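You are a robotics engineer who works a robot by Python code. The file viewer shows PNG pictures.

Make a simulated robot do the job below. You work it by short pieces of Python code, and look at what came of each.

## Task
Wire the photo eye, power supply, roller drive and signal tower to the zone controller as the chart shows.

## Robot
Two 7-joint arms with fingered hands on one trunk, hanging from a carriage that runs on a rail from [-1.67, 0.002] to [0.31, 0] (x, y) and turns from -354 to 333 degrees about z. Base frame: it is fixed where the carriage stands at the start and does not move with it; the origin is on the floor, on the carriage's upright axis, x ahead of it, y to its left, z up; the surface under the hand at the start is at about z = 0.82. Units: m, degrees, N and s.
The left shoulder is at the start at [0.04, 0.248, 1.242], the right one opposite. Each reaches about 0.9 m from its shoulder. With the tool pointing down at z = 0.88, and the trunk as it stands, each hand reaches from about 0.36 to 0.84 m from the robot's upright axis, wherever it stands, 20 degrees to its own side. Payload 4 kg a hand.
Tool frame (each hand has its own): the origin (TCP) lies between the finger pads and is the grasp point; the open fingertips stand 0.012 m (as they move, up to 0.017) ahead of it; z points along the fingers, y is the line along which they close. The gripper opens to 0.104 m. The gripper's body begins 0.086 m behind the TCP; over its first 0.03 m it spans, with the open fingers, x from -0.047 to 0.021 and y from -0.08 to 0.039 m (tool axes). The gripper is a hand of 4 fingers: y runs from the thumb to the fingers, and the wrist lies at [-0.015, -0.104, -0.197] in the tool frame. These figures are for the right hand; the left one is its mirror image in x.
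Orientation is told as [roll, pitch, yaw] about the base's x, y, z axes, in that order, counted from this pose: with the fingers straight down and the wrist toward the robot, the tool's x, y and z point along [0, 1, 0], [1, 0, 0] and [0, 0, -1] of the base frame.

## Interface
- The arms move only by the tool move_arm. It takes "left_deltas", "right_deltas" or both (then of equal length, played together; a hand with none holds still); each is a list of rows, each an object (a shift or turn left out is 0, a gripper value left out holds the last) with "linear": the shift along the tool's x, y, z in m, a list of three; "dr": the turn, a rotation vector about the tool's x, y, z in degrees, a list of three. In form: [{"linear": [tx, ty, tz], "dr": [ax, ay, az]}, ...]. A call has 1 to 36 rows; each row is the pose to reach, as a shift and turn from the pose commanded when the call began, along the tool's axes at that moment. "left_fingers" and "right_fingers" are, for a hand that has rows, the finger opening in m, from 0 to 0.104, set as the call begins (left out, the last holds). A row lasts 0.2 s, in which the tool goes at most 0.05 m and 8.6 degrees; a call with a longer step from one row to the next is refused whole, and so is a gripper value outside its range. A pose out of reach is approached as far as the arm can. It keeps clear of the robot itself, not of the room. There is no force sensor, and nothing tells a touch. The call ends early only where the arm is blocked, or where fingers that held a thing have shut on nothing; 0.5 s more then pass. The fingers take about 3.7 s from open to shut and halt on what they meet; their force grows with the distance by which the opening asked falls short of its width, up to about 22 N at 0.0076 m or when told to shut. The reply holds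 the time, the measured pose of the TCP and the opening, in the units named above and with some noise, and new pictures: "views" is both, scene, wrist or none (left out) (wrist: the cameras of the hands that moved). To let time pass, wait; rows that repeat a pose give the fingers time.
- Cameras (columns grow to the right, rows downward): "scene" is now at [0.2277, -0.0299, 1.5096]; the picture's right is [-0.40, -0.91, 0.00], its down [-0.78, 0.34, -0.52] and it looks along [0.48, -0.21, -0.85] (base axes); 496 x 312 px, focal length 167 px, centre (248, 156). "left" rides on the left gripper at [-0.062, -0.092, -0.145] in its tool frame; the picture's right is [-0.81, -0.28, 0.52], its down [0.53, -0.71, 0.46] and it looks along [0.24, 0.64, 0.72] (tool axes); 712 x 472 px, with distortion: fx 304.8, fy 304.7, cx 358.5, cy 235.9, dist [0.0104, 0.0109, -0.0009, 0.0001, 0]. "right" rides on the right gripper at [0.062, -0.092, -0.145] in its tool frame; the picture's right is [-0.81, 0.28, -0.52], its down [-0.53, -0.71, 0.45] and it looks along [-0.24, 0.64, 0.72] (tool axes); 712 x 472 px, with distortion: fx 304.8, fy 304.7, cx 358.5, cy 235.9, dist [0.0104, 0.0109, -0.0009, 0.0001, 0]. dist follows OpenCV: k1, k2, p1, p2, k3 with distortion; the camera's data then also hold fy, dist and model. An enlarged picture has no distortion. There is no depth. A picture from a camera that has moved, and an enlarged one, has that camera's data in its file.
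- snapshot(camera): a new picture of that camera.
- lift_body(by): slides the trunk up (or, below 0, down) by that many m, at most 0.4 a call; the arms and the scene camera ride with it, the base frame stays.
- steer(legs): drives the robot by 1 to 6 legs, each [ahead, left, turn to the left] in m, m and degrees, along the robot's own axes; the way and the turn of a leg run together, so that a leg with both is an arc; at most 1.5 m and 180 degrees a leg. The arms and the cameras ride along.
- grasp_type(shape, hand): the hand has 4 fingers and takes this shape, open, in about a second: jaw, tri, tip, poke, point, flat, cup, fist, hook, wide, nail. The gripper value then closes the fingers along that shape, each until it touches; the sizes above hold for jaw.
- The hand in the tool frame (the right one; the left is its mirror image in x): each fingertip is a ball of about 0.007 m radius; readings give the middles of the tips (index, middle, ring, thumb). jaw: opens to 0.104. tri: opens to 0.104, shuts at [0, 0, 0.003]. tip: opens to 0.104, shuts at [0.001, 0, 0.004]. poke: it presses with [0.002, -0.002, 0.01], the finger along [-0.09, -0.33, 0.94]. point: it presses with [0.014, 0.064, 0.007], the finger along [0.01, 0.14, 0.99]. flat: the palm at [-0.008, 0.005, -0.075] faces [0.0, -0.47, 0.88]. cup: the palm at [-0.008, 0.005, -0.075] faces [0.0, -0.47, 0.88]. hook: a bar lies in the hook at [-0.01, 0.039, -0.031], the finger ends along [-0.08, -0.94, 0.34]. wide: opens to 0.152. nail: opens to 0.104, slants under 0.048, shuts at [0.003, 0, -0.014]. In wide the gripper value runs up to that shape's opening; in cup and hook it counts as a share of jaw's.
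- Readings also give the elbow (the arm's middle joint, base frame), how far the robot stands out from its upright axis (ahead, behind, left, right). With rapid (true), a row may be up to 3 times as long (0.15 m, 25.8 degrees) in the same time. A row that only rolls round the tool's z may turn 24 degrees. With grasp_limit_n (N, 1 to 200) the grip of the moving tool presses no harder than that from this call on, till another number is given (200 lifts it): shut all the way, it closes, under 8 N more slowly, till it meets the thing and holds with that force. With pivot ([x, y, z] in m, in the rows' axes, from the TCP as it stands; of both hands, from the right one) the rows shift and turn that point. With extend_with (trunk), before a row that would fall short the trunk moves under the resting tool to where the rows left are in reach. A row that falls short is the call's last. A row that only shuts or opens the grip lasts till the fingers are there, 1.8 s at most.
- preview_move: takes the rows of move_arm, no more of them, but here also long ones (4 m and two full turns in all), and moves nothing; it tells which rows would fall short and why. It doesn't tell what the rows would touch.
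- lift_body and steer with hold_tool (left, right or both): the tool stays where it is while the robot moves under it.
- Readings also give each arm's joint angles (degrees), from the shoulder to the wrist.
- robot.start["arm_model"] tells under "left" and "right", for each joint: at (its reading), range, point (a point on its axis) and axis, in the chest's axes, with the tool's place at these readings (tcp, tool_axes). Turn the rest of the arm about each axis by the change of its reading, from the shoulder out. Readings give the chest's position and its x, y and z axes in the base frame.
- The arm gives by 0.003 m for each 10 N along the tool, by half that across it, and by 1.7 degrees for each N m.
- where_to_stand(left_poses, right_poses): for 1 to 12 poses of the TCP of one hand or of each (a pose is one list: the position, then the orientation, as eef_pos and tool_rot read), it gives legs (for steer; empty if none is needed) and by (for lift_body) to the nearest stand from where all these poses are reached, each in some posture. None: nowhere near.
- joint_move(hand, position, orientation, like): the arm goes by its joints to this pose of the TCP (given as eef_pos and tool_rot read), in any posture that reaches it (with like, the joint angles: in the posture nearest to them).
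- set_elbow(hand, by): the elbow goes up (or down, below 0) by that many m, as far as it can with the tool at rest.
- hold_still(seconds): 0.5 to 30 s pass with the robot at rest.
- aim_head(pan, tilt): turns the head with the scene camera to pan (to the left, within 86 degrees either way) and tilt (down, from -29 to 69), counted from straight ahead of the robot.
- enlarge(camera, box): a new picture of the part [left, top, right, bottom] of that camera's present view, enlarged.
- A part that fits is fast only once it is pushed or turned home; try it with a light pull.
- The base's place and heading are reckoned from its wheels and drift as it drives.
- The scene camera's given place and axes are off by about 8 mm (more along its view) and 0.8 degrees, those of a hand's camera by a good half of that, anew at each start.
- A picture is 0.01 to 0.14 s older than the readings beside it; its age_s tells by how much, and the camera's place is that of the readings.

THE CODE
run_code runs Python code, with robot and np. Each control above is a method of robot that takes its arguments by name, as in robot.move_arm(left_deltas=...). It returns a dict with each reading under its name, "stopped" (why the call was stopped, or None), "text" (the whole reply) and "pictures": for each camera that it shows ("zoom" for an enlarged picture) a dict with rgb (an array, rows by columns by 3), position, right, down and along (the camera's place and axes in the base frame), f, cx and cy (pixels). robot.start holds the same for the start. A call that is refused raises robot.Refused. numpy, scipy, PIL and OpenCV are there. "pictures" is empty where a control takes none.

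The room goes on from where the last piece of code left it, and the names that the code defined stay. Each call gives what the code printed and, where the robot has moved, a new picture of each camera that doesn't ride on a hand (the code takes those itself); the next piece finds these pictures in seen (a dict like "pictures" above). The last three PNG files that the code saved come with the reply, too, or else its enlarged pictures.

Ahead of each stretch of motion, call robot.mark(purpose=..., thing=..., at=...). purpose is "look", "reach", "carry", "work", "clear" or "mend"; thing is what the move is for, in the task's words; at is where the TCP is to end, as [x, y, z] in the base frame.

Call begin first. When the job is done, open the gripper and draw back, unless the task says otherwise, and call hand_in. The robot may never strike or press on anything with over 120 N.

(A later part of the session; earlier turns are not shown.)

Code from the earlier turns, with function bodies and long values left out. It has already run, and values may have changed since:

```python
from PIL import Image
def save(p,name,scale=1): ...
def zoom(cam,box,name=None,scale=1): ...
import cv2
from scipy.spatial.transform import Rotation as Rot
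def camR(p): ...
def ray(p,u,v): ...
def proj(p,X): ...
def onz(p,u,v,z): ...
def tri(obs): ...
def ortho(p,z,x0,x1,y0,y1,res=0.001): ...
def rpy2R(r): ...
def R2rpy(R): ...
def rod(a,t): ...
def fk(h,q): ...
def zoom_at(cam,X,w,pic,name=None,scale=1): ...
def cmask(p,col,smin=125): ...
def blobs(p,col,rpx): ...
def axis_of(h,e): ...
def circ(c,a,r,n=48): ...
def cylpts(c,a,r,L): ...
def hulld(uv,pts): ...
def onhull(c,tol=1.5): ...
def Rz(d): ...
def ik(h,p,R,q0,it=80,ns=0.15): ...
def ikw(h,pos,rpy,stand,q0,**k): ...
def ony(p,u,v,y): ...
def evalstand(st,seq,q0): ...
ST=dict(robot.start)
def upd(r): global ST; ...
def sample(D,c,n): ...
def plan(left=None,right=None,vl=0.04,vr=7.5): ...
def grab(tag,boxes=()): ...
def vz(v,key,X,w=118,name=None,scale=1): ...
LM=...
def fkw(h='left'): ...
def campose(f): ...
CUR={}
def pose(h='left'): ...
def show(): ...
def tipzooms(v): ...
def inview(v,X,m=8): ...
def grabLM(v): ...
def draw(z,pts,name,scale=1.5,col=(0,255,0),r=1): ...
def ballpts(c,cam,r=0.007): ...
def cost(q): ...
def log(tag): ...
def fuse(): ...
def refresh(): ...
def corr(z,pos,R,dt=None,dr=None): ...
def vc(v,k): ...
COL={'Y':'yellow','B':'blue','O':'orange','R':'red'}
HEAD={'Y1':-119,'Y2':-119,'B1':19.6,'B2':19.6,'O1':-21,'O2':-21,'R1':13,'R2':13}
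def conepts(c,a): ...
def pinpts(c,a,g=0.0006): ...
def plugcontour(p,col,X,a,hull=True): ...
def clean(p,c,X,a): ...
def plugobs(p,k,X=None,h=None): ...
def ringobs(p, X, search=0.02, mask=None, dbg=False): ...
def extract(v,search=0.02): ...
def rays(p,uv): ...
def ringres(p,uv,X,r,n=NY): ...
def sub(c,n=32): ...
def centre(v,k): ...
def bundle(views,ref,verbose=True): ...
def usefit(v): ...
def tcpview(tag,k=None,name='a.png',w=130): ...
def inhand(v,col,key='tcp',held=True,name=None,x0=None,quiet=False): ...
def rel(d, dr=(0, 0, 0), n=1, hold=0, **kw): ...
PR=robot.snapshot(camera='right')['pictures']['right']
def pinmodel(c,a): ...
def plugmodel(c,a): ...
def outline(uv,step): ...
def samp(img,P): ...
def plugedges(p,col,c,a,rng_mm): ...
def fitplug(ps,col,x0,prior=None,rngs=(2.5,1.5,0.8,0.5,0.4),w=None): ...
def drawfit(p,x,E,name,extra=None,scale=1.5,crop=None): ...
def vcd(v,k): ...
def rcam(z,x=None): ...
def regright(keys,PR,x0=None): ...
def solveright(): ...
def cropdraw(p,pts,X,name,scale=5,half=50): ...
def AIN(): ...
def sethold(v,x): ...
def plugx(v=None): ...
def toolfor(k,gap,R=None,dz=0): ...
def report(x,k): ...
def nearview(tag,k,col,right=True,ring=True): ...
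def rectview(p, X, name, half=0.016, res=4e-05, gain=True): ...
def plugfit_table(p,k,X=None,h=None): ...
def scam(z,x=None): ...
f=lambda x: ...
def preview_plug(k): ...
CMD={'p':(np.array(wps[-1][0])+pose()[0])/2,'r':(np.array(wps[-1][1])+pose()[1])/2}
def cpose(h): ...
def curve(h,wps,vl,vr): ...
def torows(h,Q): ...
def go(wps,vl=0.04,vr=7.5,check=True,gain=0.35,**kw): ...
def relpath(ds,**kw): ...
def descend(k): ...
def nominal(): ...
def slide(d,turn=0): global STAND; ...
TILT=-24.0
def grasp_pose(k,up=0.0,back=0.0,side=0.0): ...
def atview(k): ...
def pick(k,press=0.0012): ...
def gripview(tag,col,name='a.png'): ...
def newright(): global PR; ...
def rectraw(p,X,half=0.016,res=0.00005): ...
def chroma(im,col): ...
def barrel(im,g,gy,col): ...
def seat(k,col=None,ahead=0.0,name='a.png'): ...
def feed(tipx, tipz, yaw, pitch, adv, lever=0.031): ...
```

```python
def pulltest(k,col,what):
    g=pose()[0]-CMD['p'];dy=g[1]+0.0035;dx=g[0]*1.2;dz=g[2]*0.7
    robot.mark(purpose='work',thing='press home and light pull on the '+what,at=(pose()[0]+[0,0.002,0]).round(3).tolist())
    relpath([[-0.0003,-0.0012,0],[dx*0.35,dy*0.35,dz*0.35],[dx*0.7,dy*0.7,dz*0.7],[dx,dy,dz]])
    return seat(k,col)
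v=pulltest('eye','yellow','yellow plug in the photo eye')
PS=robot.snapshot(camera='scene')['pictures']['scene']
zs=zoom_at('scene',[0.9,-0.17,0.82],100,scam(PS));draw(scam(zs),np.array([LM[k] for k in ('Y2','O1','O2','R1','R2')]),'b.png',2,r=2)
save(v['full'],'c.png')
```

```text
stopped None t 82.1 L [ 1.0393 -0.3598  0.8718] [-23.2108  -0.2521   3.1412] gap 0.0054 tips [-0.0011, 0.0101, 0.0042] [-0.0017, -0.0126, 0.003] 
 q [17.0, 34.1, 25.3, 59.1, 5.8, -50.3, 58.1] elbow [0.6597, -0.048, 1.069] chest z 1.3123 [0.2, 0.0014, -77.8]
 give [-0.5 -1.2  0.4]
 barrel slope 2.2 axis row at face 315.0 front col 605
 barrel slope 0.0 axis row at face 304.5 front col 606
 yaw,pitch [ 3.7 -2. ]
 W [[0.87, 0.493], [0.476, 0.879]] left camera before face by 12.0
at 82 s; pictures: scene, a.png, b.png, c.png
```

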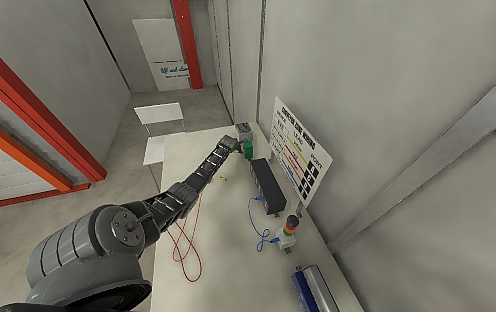

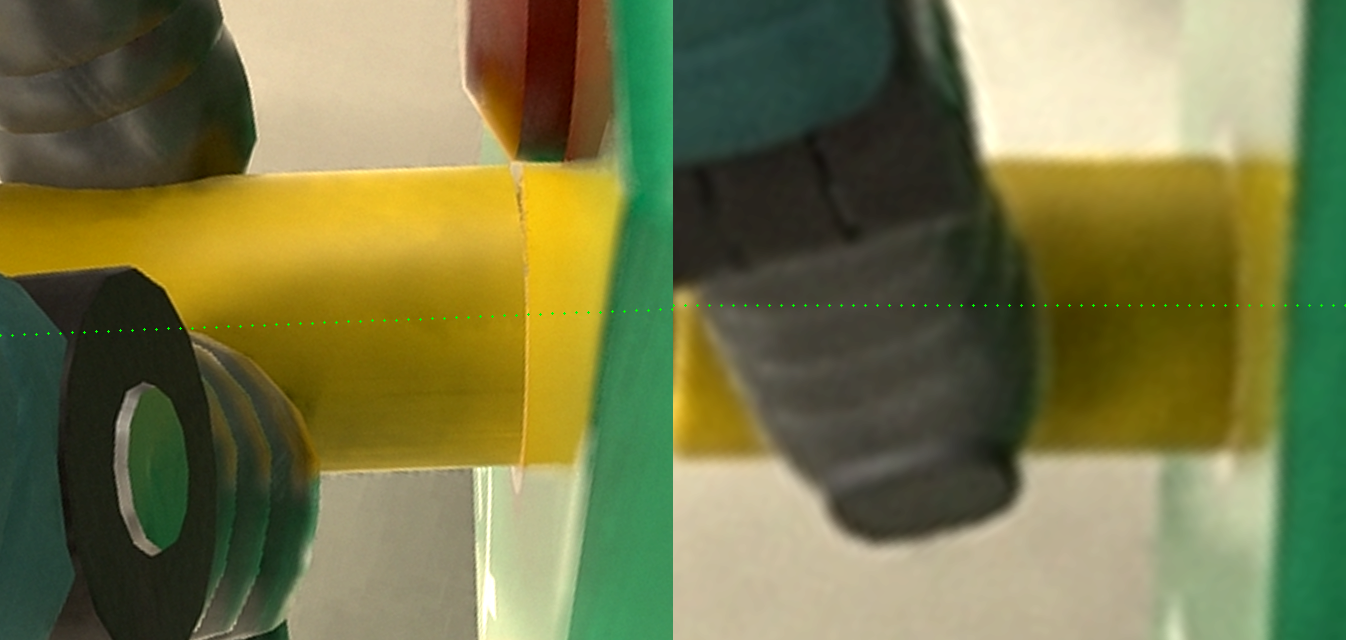

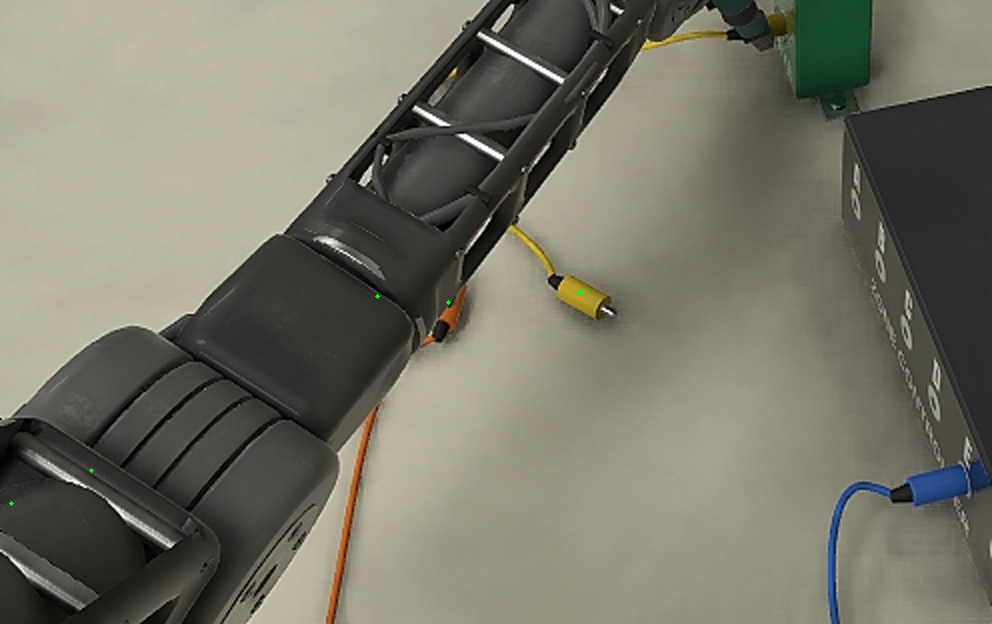

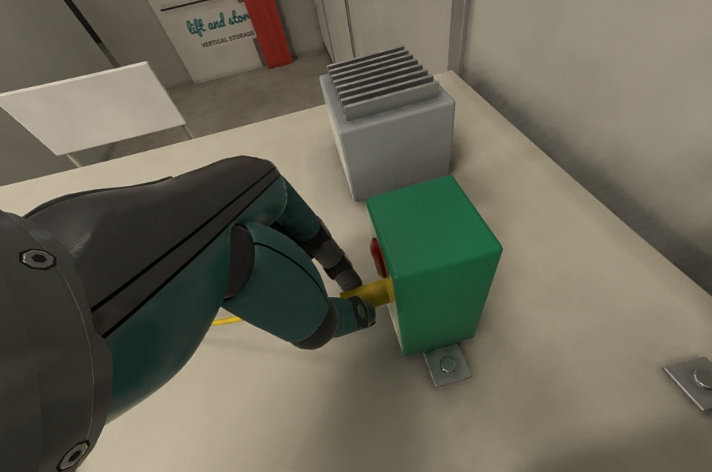

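```python
z=zoom_at('scene',LM['Y2'],82,scam(PS));o=plugfit_table(scam(z),'Y2',None,-135);print(o)
LM['Y2b']=o[0]+[0.003,0.001,0];HEAD['Y2b']=o[1]
def release(what):
    robot.mark(purpose='clear',thing=what,at=(pose()[0]+[0,0.016,0.035]).round(3).tolist())
    relpath([[0,0,0]],left_fingers=0.023)
    CMD['p']=CMD['p']+0.5*(pose()[0]-CMD['p'])
    p,r=cpose('left');return (p+[0,0.016,0.034],r)
w0=release('yellow plug in the photo eye')
robot.mark(purpose='reach',thing='yellow lead, second plug',at=grasp_pose('Y2b')[0].round(3).tolist())
w=grasp_pose('Y2b',0.035,0.018)
go([w0,([0.98,-0.27,0.905],(w0[1]+w[1])/2),w])
v=preview_plug('Y2b')
```

```text
(array([ 0.8913, -0.2196,  0.8273]), np.float64(-138.61996706168887), np.float64(0.29081837175574726))
stopped None t 83.4 L [ 1.0404 -0.3575  0.8712] [-23.117   -0.2282   3.2195] gap 0.0224 tips [-0.0001, 0.0189, 0.0032] [0.0003, -0.0202, 0.003] 
 q [16.9, 34.2, 25.4, 59.1, 5.9, -50.4, 58.0] elbow [0.6576, -0.0481, 1.069] chest z 1.3123 [0.2, 0.0014, -77.7]
 give [ 0.6  1.1 -0.2]
stopped None t 85.8 L [ 0.9139 -0.2029  0.8653] [-23.731   -0.2505 -44.2657] gap 0.0221 tips [-0.0001, 0.0189, 0.0032] [0.0003, -0.0202, 0.003] 
 q [-25.8, 32.9, 44.6, 86.4, 68.1, -54.2, -6.0] elbow [0.6201, 0.1444, 1.0672] chest z 1.3127 [0.2001, 0.0014, -77.7]
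 landed off by [ 0.2 -0.9 -0.8] [ 0.27 -0.25  0.35]
mask fit (array([ 0.8915, -0.2213,  0.8273]), np.float64(-138.84523886760059), np.float64(0.38520673140407635))
edge fit [   0.8915   -0.2213    0.8273 -138.9243   -0.0024] was [ 0.8943 -0.2186  0.8273] -138.61996706168887
at 86 s; pictures: scene, b.png, a.png
```

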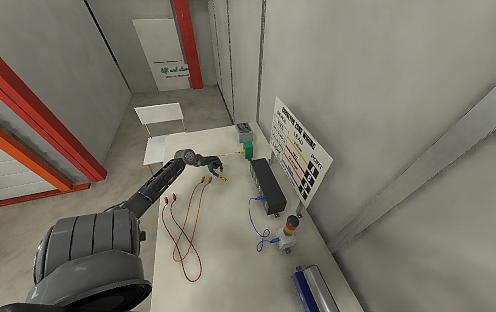

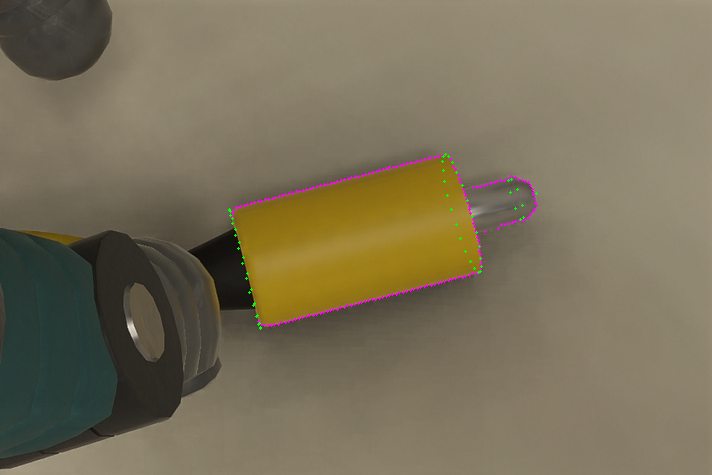

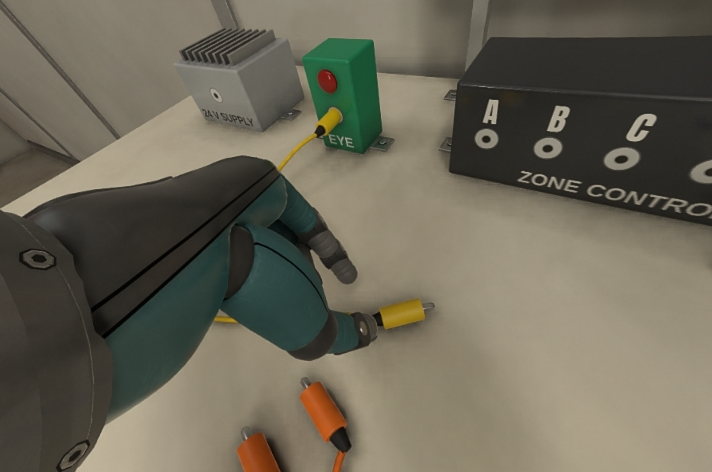

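```python
pick('Y2b')
robot.mark(purpose='carry',thing='yellow plug to port A of the zone controller',at=[0.885,-0.338,0.87])
relpath([[0,0,0.007],[0,0,0.014],[0,0,0.022]])
v=gripview('liftY2','yellow','c.png')
assert ST['left_finger_gap']>0.004
def toolnom(k,gap,roll=0):
    # hand pose for the socket with the usual small skew of the pinch
    R=rpy2R([TILT,roll,2.5]);return np.array(LM[k])-AIN()*(gap+0.0238)-R@CUR['c'],R2rpy(R)
w=toolnom('A',0.010)
go([([0.888,-0.27,0.870],(w[1]*0.7+cpose('left')[1]*0.3)),w])
v=gripview('nearA','yellow','b.png');save(v['full'],'c.png')
v=seat('A','yellow',0.005)
```

```text
stopped None t 87.1 L [ 0.8979 -0.2174  0.8331] [-24.0217   0.127  -44.762 ] gap 0.0225 tips [-0.0001, 0.0189, 0.0032] [-0.0008, -0.0196, 0.0035] 
 q [-23.3, 31.2, 40.6, 83.9, 66.8, -51.2, -7.3] elbow [0.6123, 0.1301, 1.0552] chest z 1.3128 [0.2, 0.0014, -77.7]
 landed off by [ 0.5 -0.7  3.2] [-0.02  0.13  0.16]
 on table: side,along,up [-0.9  6.2 -2.7] heading -139.1 140
Traceback (most recent call last):
  File "code74", line 2, in <module>
    pick('Y2b')
    ~~~~^^^^^^^
  File "code67", line 11, in pick
    o=atview(k);assert abs(o[0])<2 and 3.5<o[1]<8.5 and o[2]>-2.6,o
                       ^^^^^^^^^^^^^^^^^^^^^^^^^^^^^^^^^^^^^^^^^^
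AssertionError: [-0.8644  6.2357 -2.6546]
at 87 s; pictures: scene, a.png
```

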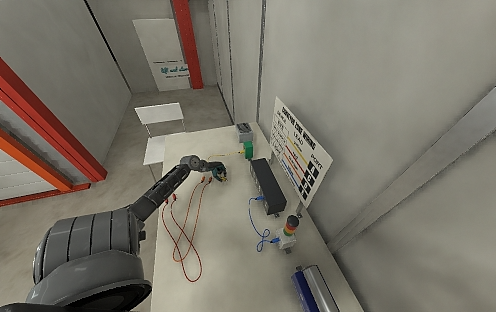

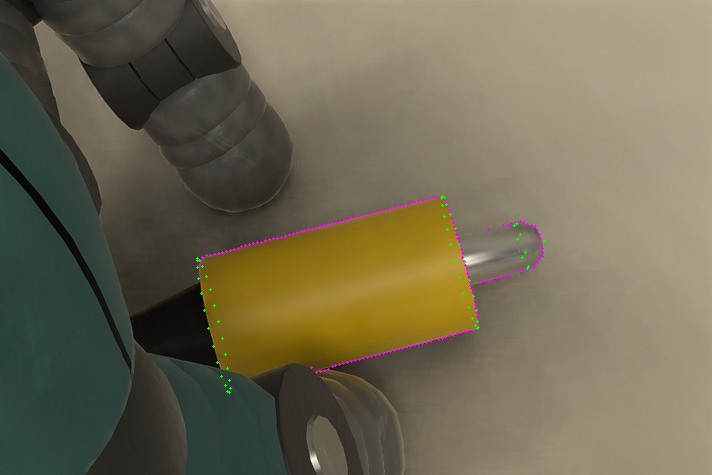

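```python
def toolnom(k,gap,roll=0):
    R=rpy2R([TILT,roll,2.5]);return np.array(LM[k])-AIN()*(gap+0.0238)-R@CUR['c'],R2rpy(R)
def shut(k):
    relpath([[0,0,-0.0003],[0,0,-0.0003]],left_fingers=0.0,grasp_limit_n=7)
    gripview('closed'+k,COL[k[0]],'b.png')
def pick(k,press=0.0012):
    go([grasp_pose(k,0.015,0.002),grasp_pose(k,-press)],vl=0.016,gain=0)
    o=atview(k);assert abs(o[0])<2 and 3.5<o[1]<8.5 and o[2]>-3.3,o
    shut(k)
def lift(k):
    relpath([[0,0,0.007],[0,0,0.014],[0,0,0.022]])
    v=gripview('lift'+k,COL[k[0]],'c.png');assert ST['left_finger_gap']>0.004
shut('Y2b')
robot.mark(purpose='carry',thing='yellow plug to port A of the zone controller',at=[0.885,-0.338,0.87])
lift('Y2b')
w=toolnom('A',0.010)
go([([0.888,-0.27,0.870],(w[1]*0.7+cpose('left')[1]*0.3)),w])
v=gripview('nearA','yellow','b.png');save(v['full'],'c.png')
v=seat('A','yellow',0.005)
```

```text
stopped None t 88.6 L [ 0.8973 -0.2175  0.8325] [-23.9669   0.203  -44.8089] gap 0.0086 tips [-0.0004, 0.0103, 0.0037] [-0.0007, -0.0143, 0.0038] 
 q [-23.4, 31.2, 40.5, 84.0, 66.7, -51.2, -7.3] elbow [0.6123, 0.1301, 1.0552] chest z 1.3127 [0.2, 0.0014, -77.7]
 give [-0.1 -0.7  2.9]
 plug vs pinch side,along,up [-1.57  6.59 -1.89] yaw -6.7 pitch -0.3 edges 123 29
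stopped None t 89.7 L [ 0.8982 -0.2183  0.8536] [-23.9809   0.1352 -44.7775] gap 0.0075 tips [-0.0014, 0.0108, 0.0037] [-0.0008, -0.0152, 0.0045] 
 q [-24.7, 31.8, 42.0, 87.2, 66.1, -53.1, -4.4] elbow [0.6172, 0.1397, 1.064] chest z 1.3127 [0.2, 0.0014, -77.7]
 give [ 0.8 -1.5  2. ]
 plug vs pinch side,along,up [-1.66  6.12 -2.2 ] yaw -6.7 pitch -0.8 edges 123 42
stopped None t 91.8 L [ 0.8876 -0.3383  0.8717] [-23.9875   0.1763   2.66  ] gap 0.008 tips [-0.0011, 0.0118, 0.0038] [-0.0016, -0.0133, 0.004] 
 q [-0.1, 12.8, 32.0, 96.1, -5.5, -62.8, 60.8] elbow [0.5412, 0.0081, 1.0002] chest z 1.3122 [0.2, 0.0014, -77.7]
 landed off by [0.5 1.  1.3] [0.01 0.18 0.16]
 plug vs pinch side,along,up [-0.72  6.59 -2.34] yaw -4.4 pitch 0.7 edges 123 40
 barrel slope -0.9 axis row at face 393.6 front col 275
 barrel slope -0.7 axis row at face 368.5 front col 307
 yaw,pitch [-0.9 -0.3]
 W [[0.88, 0.475], [0.542, 0.84]] left camera before face by 36.3
at 92 s; pictures: scene, b.png, c.png, a.png
```

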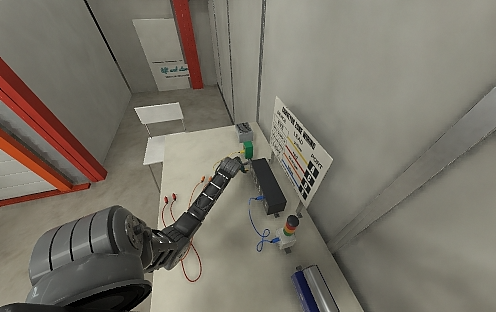

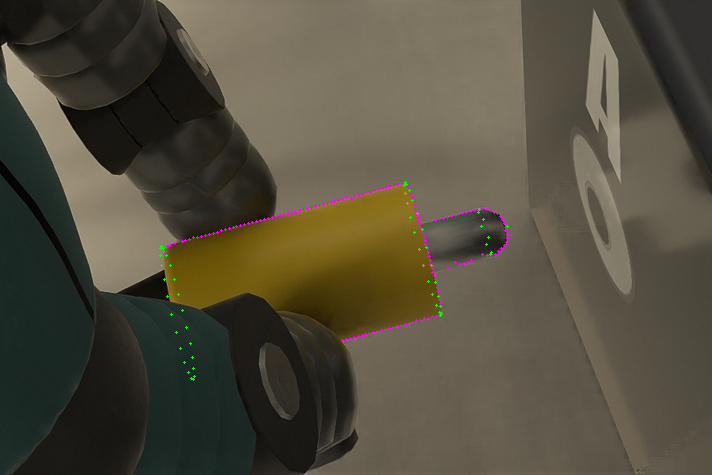

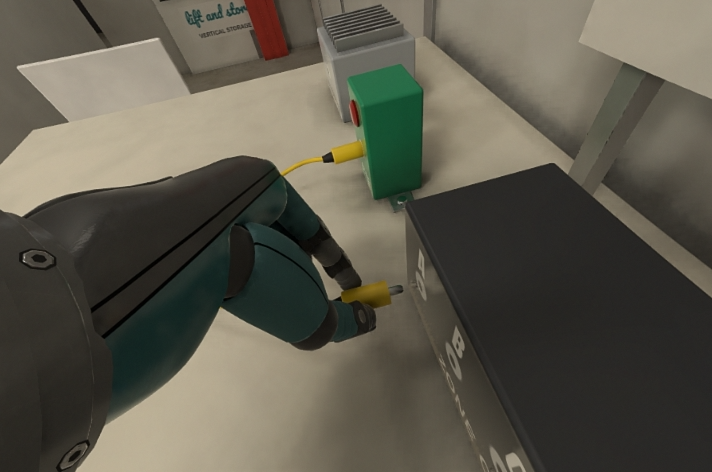

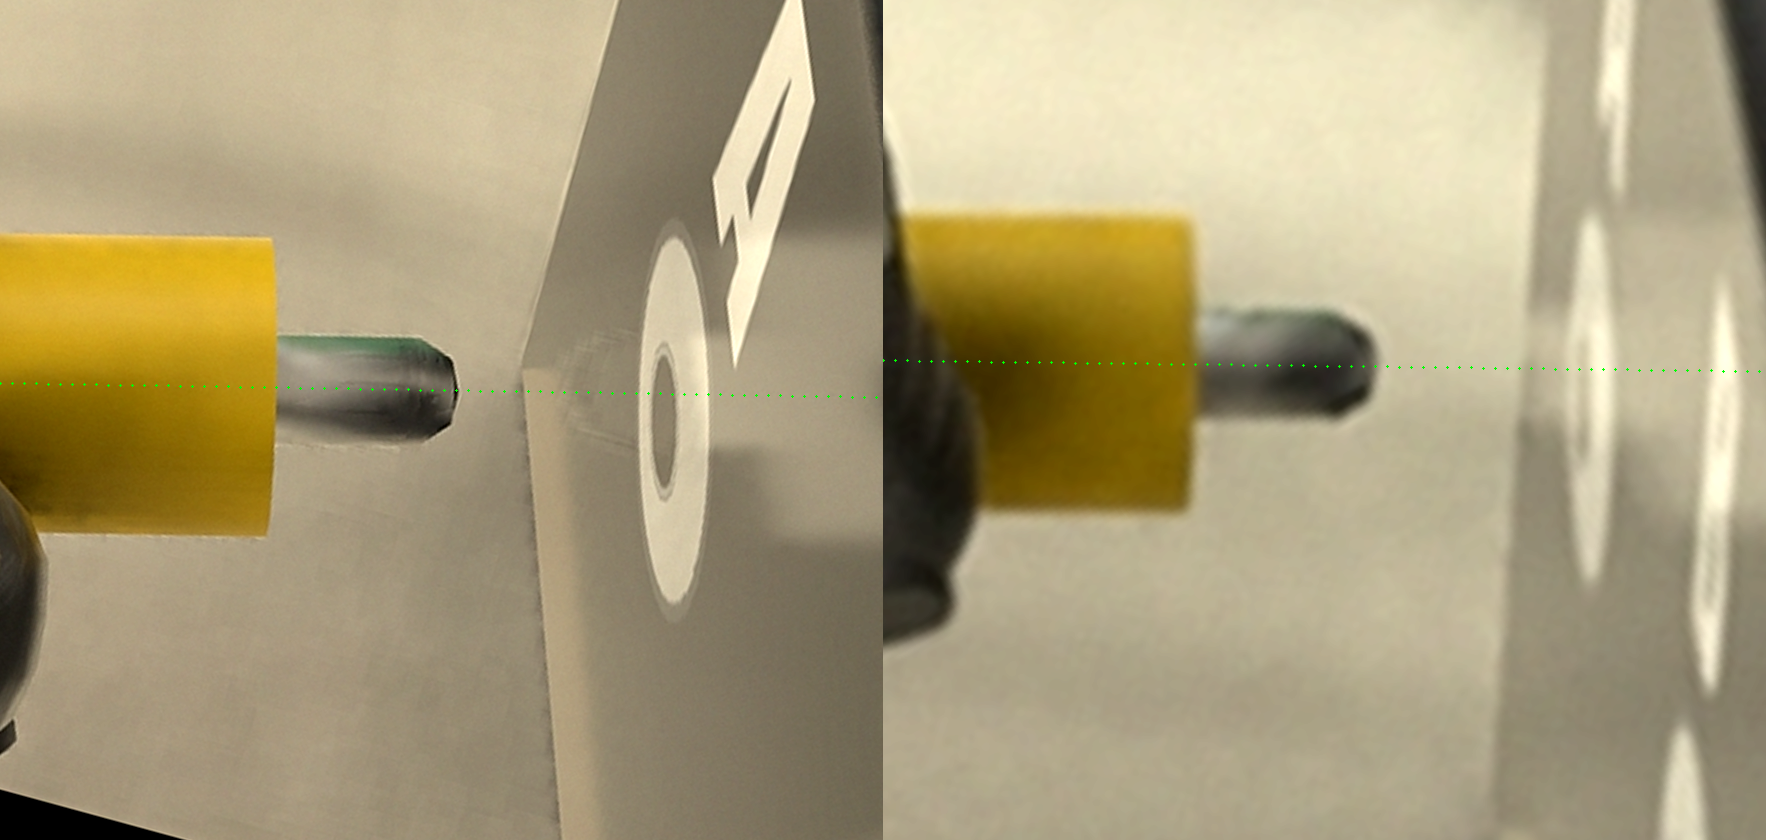

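```python
robot.mark(purpose='work',thing='yellow plug into port A',at=[0.886,-0.36,0.87])
feed(1.0,0.6,0,0,16.5)
v=seat('A','yellow')
```

```text
stopped None t 93.1 L [ 0.8869 -0.3532  0.8695] [-23.9372   0.1125   2.6076] gap 0.0072 tips [-0.0006, 0.011, 0.0041] [-0.0001, -0.014, 0.0027] 
 q [2.3, 12.8, 30.7, 93.9, -7.2, -62.6, 61.6] elbow [0.5416, -0.0053, 0.9976] chest z 1.3101 [0.2, 0.0014, -77.7]
 give [ 0.7  2.3 -0.7]
 barrel slope -2.3 axis row at face 333.7 front col 370
 barrel slope -0.7 axis row at face 306.3 front col 431
 yaw,pitch [-3.4  1.4]
 W [[0.875, 0.484], [0.542, 0.84]] left camera before face by 21.3
at 93 s; pictures: scene, a.png
```

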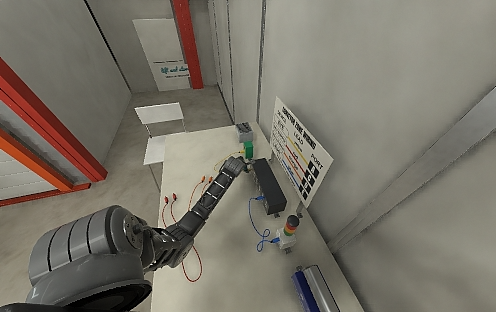

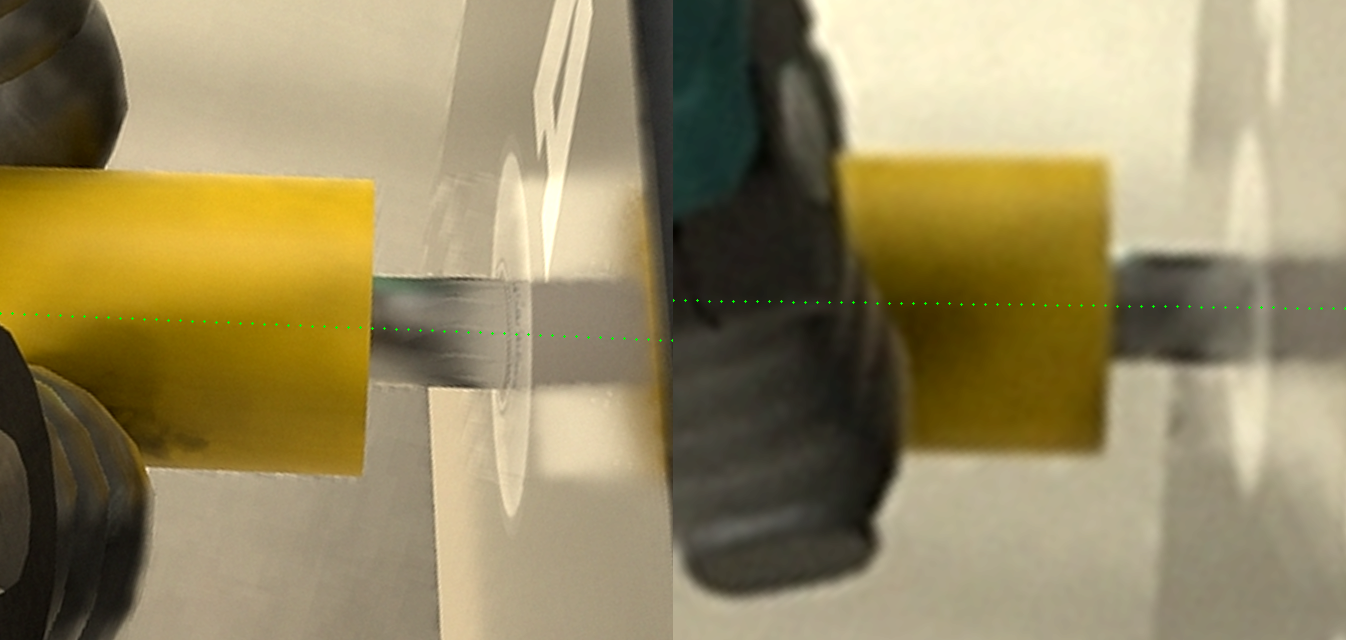

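```python
relpath([[-0.0017,-0.001,0.0003],[-0.0026,-0.004,0.0003],[-0.0034,-0.007,0.0003]],left_fingers=0.0,grasp_limit_n=200)
v=seat('A','yellow')
```

```text
stopped None t 94.0 L [ 0.8846 -0.3559  0.8705] [-23.6143   0.0821   2.8956] gap 0.0074 tips [-0.0006, 0.011, 0.0041] [0.0011, -0.0103, 0.0039] 
 q [2.8, 12.4, 30.2, 93.9, -8.3, -63.2, 62.1] elbow [0.5384, -0.0079, 1.0003] chest z 1.311 [0.2001, 0.0014, -77.7]
 give [ 1.7  6.6 -0. ]
 barrel slope 0.9 axis row at face 321.3 front col 415
 barrel slope 0.9 axis row at face 316.6 front col 513
 yaw,pitch [0.7 0.6]
 W [[0.871, 0.491], [0.542, 0.84]] left camera before face by 17.3
at 94 s; pictures: scene, a.png
```

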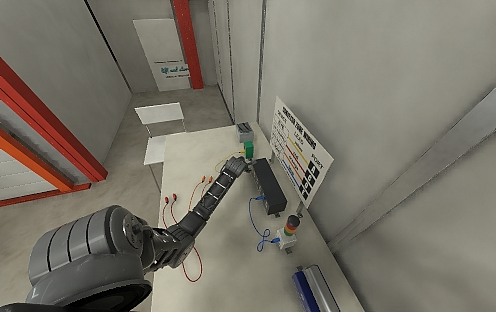

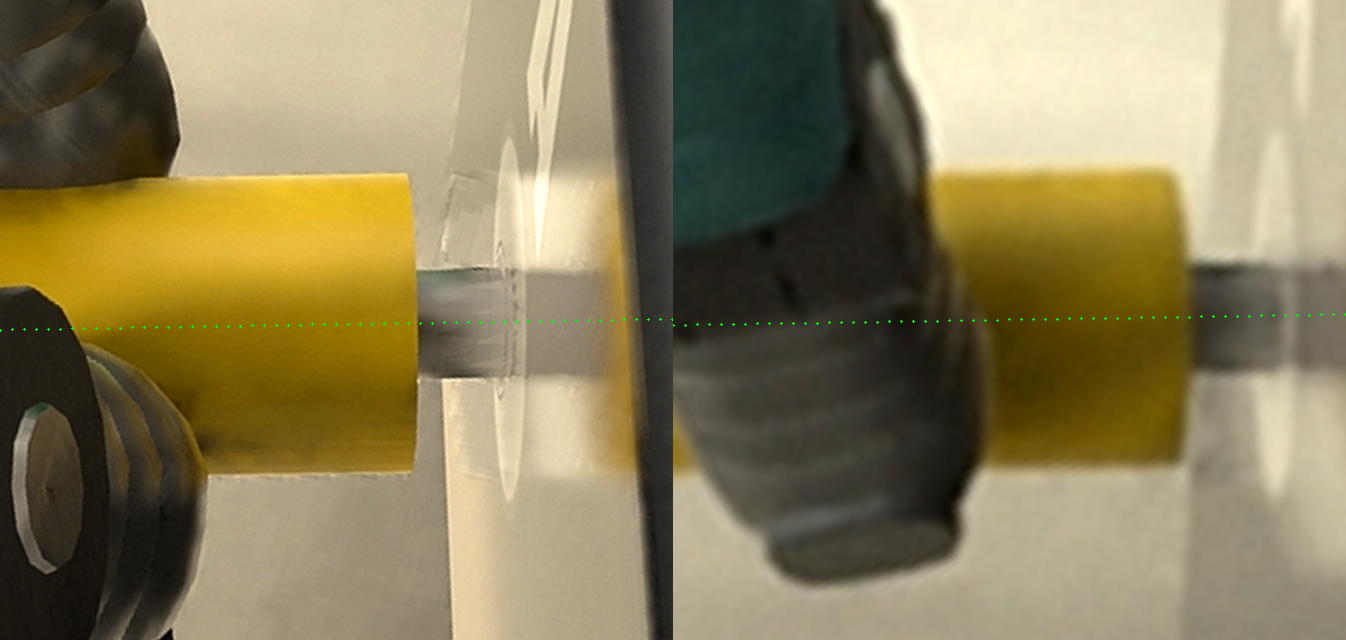

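```python
relpath([[-0.0007,-0.003,0],[-0.0013,-0.006,0],[-0.0016,-0.0085,0]])
v=seat('A','yellow')
```

```text
stopped None t 94.9 L [ 0.8843 -0.362   0.8701] [-23.4794  -0.0377   3.0086] gap 0.0071 tips [-0.0006, 0.011, 0.0041] [0.0011, -0.0103, 0.0039] 
 q [3.9, 12.3, 29.6, 93.0, -9.2, -63.2, 62.4] elbow [0.5413, -0.0185, 1.0002] chest z 1.3114 [0.2001, 0.0014, -77.7]
 give [ 3.1  9.  -0.5]
 barrel slope 0.4 axis row at face 326.2 front col 599
 barrel slope -1.1 axis row at face 318.6 front col 672
 yaw,pitch [ 1.9 -2.5]
 W [[0.869, 0.495], [0.542, 0.84]] left camera before face by 10.6
at 95 s; pictures: scene, a.png
```

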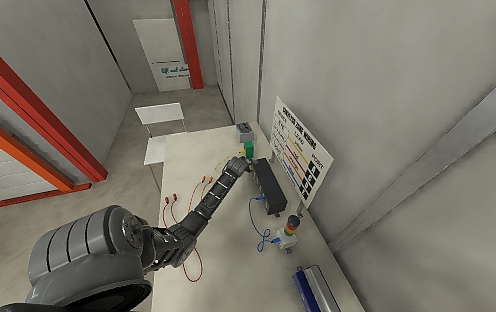

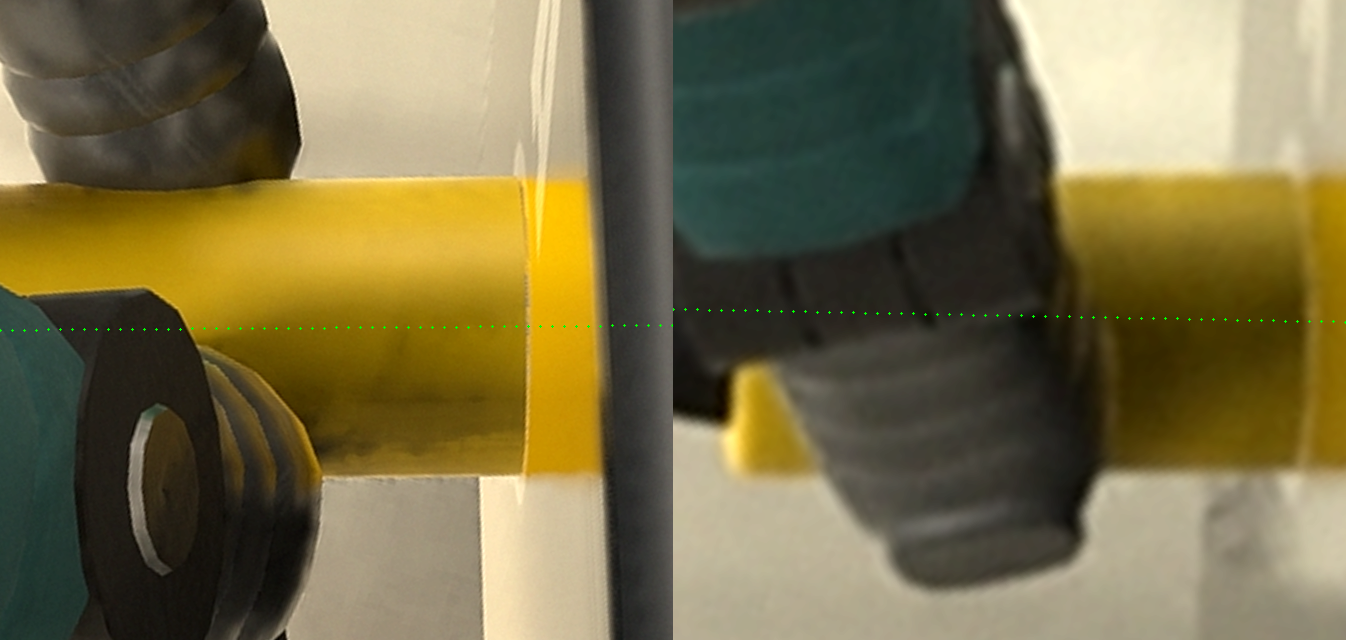

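```python
def pulltest(k,col,what):
    g=pose()[0]-CMD['p'];dy=g[1]+0.0042;dx=g[0]*1.3;dz=g[2]*0.7
    robot.mark(purpose='work',thing='press home and light pull on the '+what,at=(pose()[0]+[0,0.002,0]).round(3).tolist())
    relpath([[-0.0003,-0.0012,0],[dx*0.35,dy*0.35,dz*0.35],[dx*0.7,dy*0.7,dz*0.7],[dx,dy,dz]])
    return seat(k,col)
v=pulltest('A','yellow','yellow plug in port A')
p,r=cpose('left');w=grasp_pose('R2',0.035,0.018)
print(robot.preview_move(**plan(left=[(p+[0,0.016,0.034],r),([0.86,-0.17,0.915],[-24,0,50]),w,grasp_pose('R2')]))['text'])
for roll in (0,10,20): print(ikw('left',[0.311,-0.36,0.87],[-24,roll,2.5],(0.2,-77.8,1.311),ST['left_joint angles'])[:3])
```

```text
stopped None t 96.8 L [ 0.8855 -0.3577  0.8711] [-24.0263   0.0787   2.5447] gap 0.0071 tips [-0.0019, 0.01, 0.0047] [-0.0034, -0.0127, 0.0032] 
 q [2.7, 12.5, 30.5, 93.8, -7.6, -62.6, 61.6] elbow [0.5409, -0.0129, 0.9984] chest z 1.3113 [0.2, 0.0014, -77.7]
 give [0.3 0.1 0.9]
 barrel slope 1.4 axis row at face 314.1 front col 621
 barrel slope 0.9 axis row at face 319.4 front col 670
 yaw,pitch [1.6 0. ]
 W [[0.874, 0.486], [0.542, 0.84]] left camera before face by 17.2
every row is in reach
left fingertips at the last pose, as now bent (base frame): [[0.844, 0.055, 0.829], [0.811, 0.032, 0.881], [0.795, 0.026, 0.881], [0.85, 0.033, 0.83]]
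(array([-13.6962, -12.1789, -41.8717, 104.6442, -62.0373, -97.1876, 117.1113]), np.float64(2.172382026762597e-16), np.float64(10.821128337888156))
(array([-14.5257,  -9.9394, -39.4532, 110.5749, -51.3219, -95.5676, 116.9873]), np.float64(3.423010186387855e-16), np.float64(13.060567049085702))
(array([-15.0108,  -7.2534, -36.4088, 115.4826, -39.4448, -94.0498, 117.4378]), np.float64(2.320565652039976e-16), np.float64(15.746591047947273))
at 97 s; pictures: scene, a.png
```

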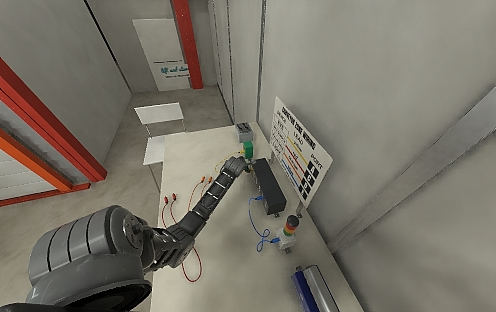

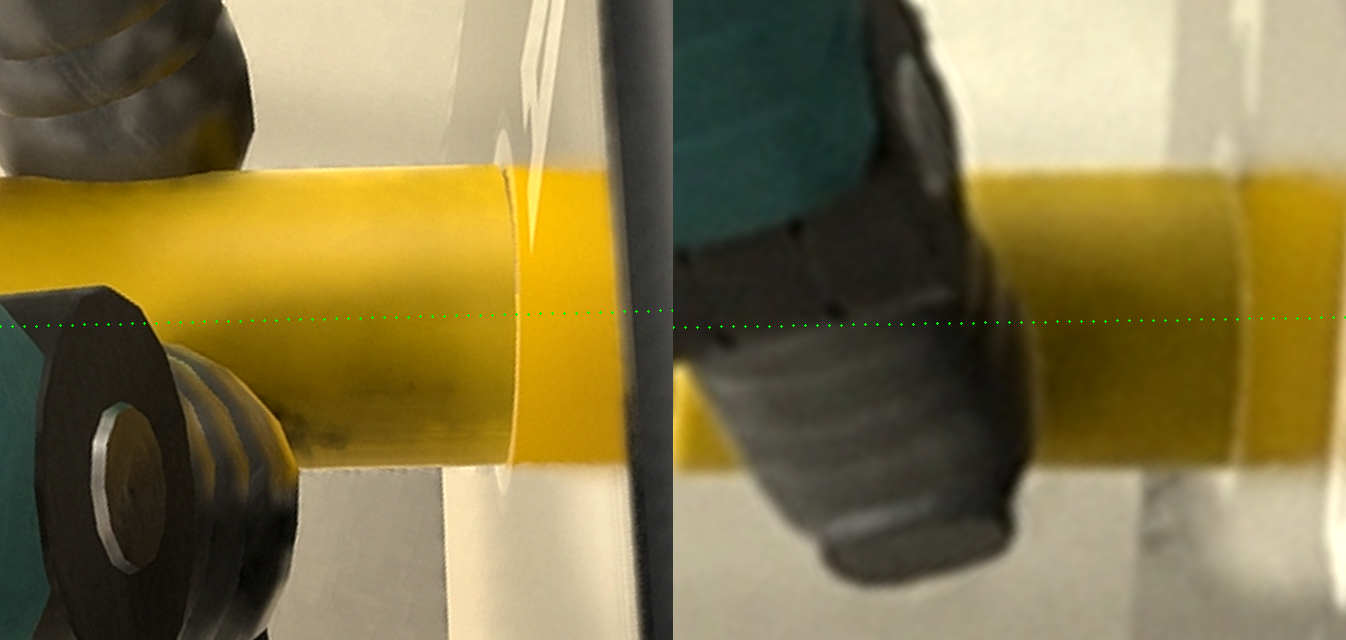

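```python
w0=release('yellow plug in port A')
robot.mark(purpose='reach',thing='red lead, first plug',at=grasp_pose('R2')[0].round(3).tolist())
go([w0,([0.86,-0.17,0.915],[-24,0,50]),grasp_pose('R2',0.035,0.018)])
v=preview_plug('R2')
```

```text
stopped None t 98.2 L [ 0.8849 -0.3577  0.8712] [-24.0415   0.1797   2.5048] gap 0.0237 tips [-0.0011, 0.0191, 0.0042] [-0.001, -0.0201, 0.0032] 
 q [2.7, 12.5, 30.5, 93.9, -7.5, -62.7, 61.6] elbow [0.5409, -0.0129, 0.9984] chest z 1.3113 [0.2, 0.0014, -77.7]
 give [-0.3  0.1  1. ]
stopped None t 102.2 L [0.8242 0.0411 0.8662] [-24.0386  -0.1141 107.0852] gap 0.0231 tips [-0.0011, 0.0191, 0.0042] [0.0001, -0.0205, 0.0035] 
 q [-15.9, 0.6, 51.1, 112.4, -31.3, -112.3, 132.1] elbow [0.458, 0.0893, 0.9917] chest z 1.3113 [0.2, 0.0014, -77.7]
 landed off by [-0.5  0.5  0.1] [-0.04 -0.11  0.08]
mask fit (array([0.8489, 0.046 , 0.8273]), np.float64(13.194149742434522), np.float64(0.4657100724781979))
edge fit [ 0.8488  0.0459  0.8273 13.2583 -0.0011] was [0.8495 0.0458 0.8273] 13.004562515630857
at 102 s; pictures: scene, b.png, a.png
```

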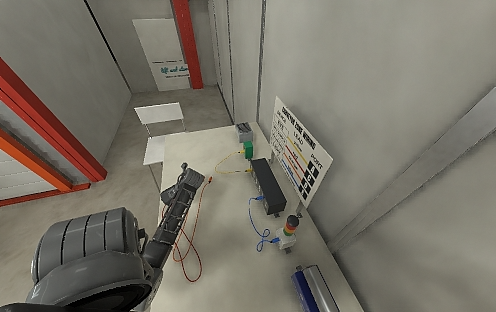

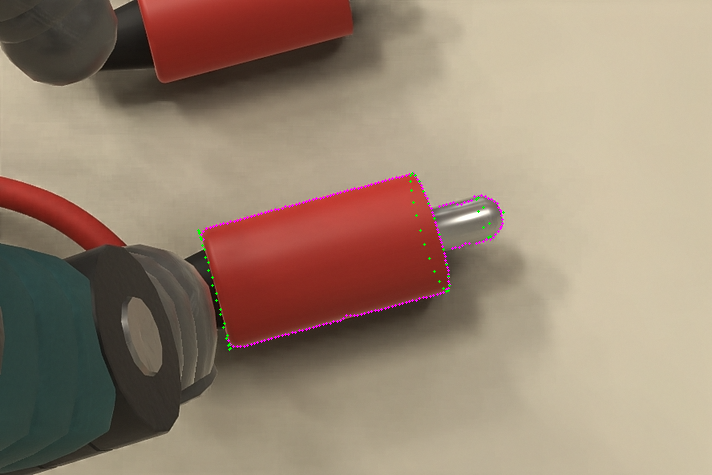

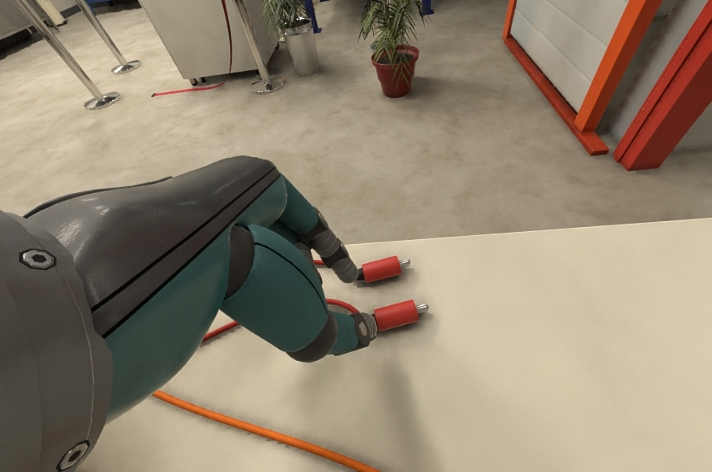

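```python
pick('R2')
robot.mark(purpose='carry',thing='red plug to port C of the zone controller',at=[0.793,-0.338,0.87])
lift('R2')
w=toolnom('C',0.010)
go([([0.825,-0.01,0.915],[-24,0,72]),([0.80,-0.20,0.915],[-24,0,25]),w])
v=gripview('nearC','red','b.png');save(v['full'],'c.png')
v=seat('C','red',0.005)
```

```text
stopped None t 103.7 L [0.8438 0.0444 0.8322] [-24.1482  -0.0544 106.9505] gap 0.0254 tips [-0.0004, 0.0184, 0.0036] [0.0002, -0.018, 0.001] 
 q [-14.1, 1.9, 52.1, 104.5, -30.9, -106.6, 134.2] elbow [0.4688, 0.0792, 0.9923] chest z 1.3114 [0.2, 0.0014, -77.7]
 landed off by [ 2.3 -0.1  2.3] [-0.15 -0.05 -0.31]
 on table: side,along,up [ 0.4  3.7 -1.8] heading 13.1 138
stopped None t 104.6 L [0.8439 0.0432 0.8307] [-24.1487   0.0879 106.9418] gap 0.0204 tips [-0.001, 0.0112, 0.0014] [-0.001, -0.0138, 0.0016] 
 q [-14.0, 1.8, 52.1, 104.4, -30.9, -106.4, 134.3] elbow [0.4713, 0.0767, 0.9949] chest z 1.3113 [0.2, 0.0014, -77.7]
 give [ 2.4 -1.3  1.1]
 plug vs pinch side,along,up [ 0.25  4.45 -1.21] yaw -3.3 pitch -0.1 edges 120 42
stopped None t 105.7 L [0.8411 0.044  0.8508] [-24.0767  -0.0956 106.9197] gap 0.0147 tips [-0.0007, 0.0127, 0.0043] [-0.001, -0.0138, 0.0016] 
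 q [-14.2, 1.9, 52.4, 107.6, -31.3, -109.1, 132.2] elbow [0.4721, 0.0781, 0.9901] chest z 1.3113 [0.2, 0.0014, -77.7]
 give [-0.4 -0.5 -0.8]
 plug vs pinch side,along,up [-0.06  4.22 -2.22] yaw -7.7 pitch 5.5 edges 107 42
stopped None t 109.4 L [ 0.7921 -0.341   0.8687] [-23.8443  -0.0032   2.3308] gap 0.0122 tips [-0.0011, 0.0127, 0.004] [-0.0007, -0.013, 0.003] 
 q [-15.5, 30.0, 9.7, 109.0, -4.2, -70.5, 94.3] elbow [0.6019, 0.0902, 1.0338] chest z 1.311 [0.2, 0.0014, -77.7]
 landed off by [-1.5  0.2 -1.7] [ 0.16 -0.   -0.17]
 plug vs pinch side,along,up [ 0.14  4.91 -2.36] yaw -3.2 pitch 8.0 edges 102 42
barrel fit failed IndexError('index 0 is out of bounds for axis 0 with size 0')
barrel fit failed IndexError('index 0 is out of bounds for axis 0 with size 0')
 W [[0.867, 0.499], [0.588, 0.809]] left camera before face by 33.6
at 109 s; pictures: scene, b.png, c.png, a.png
```

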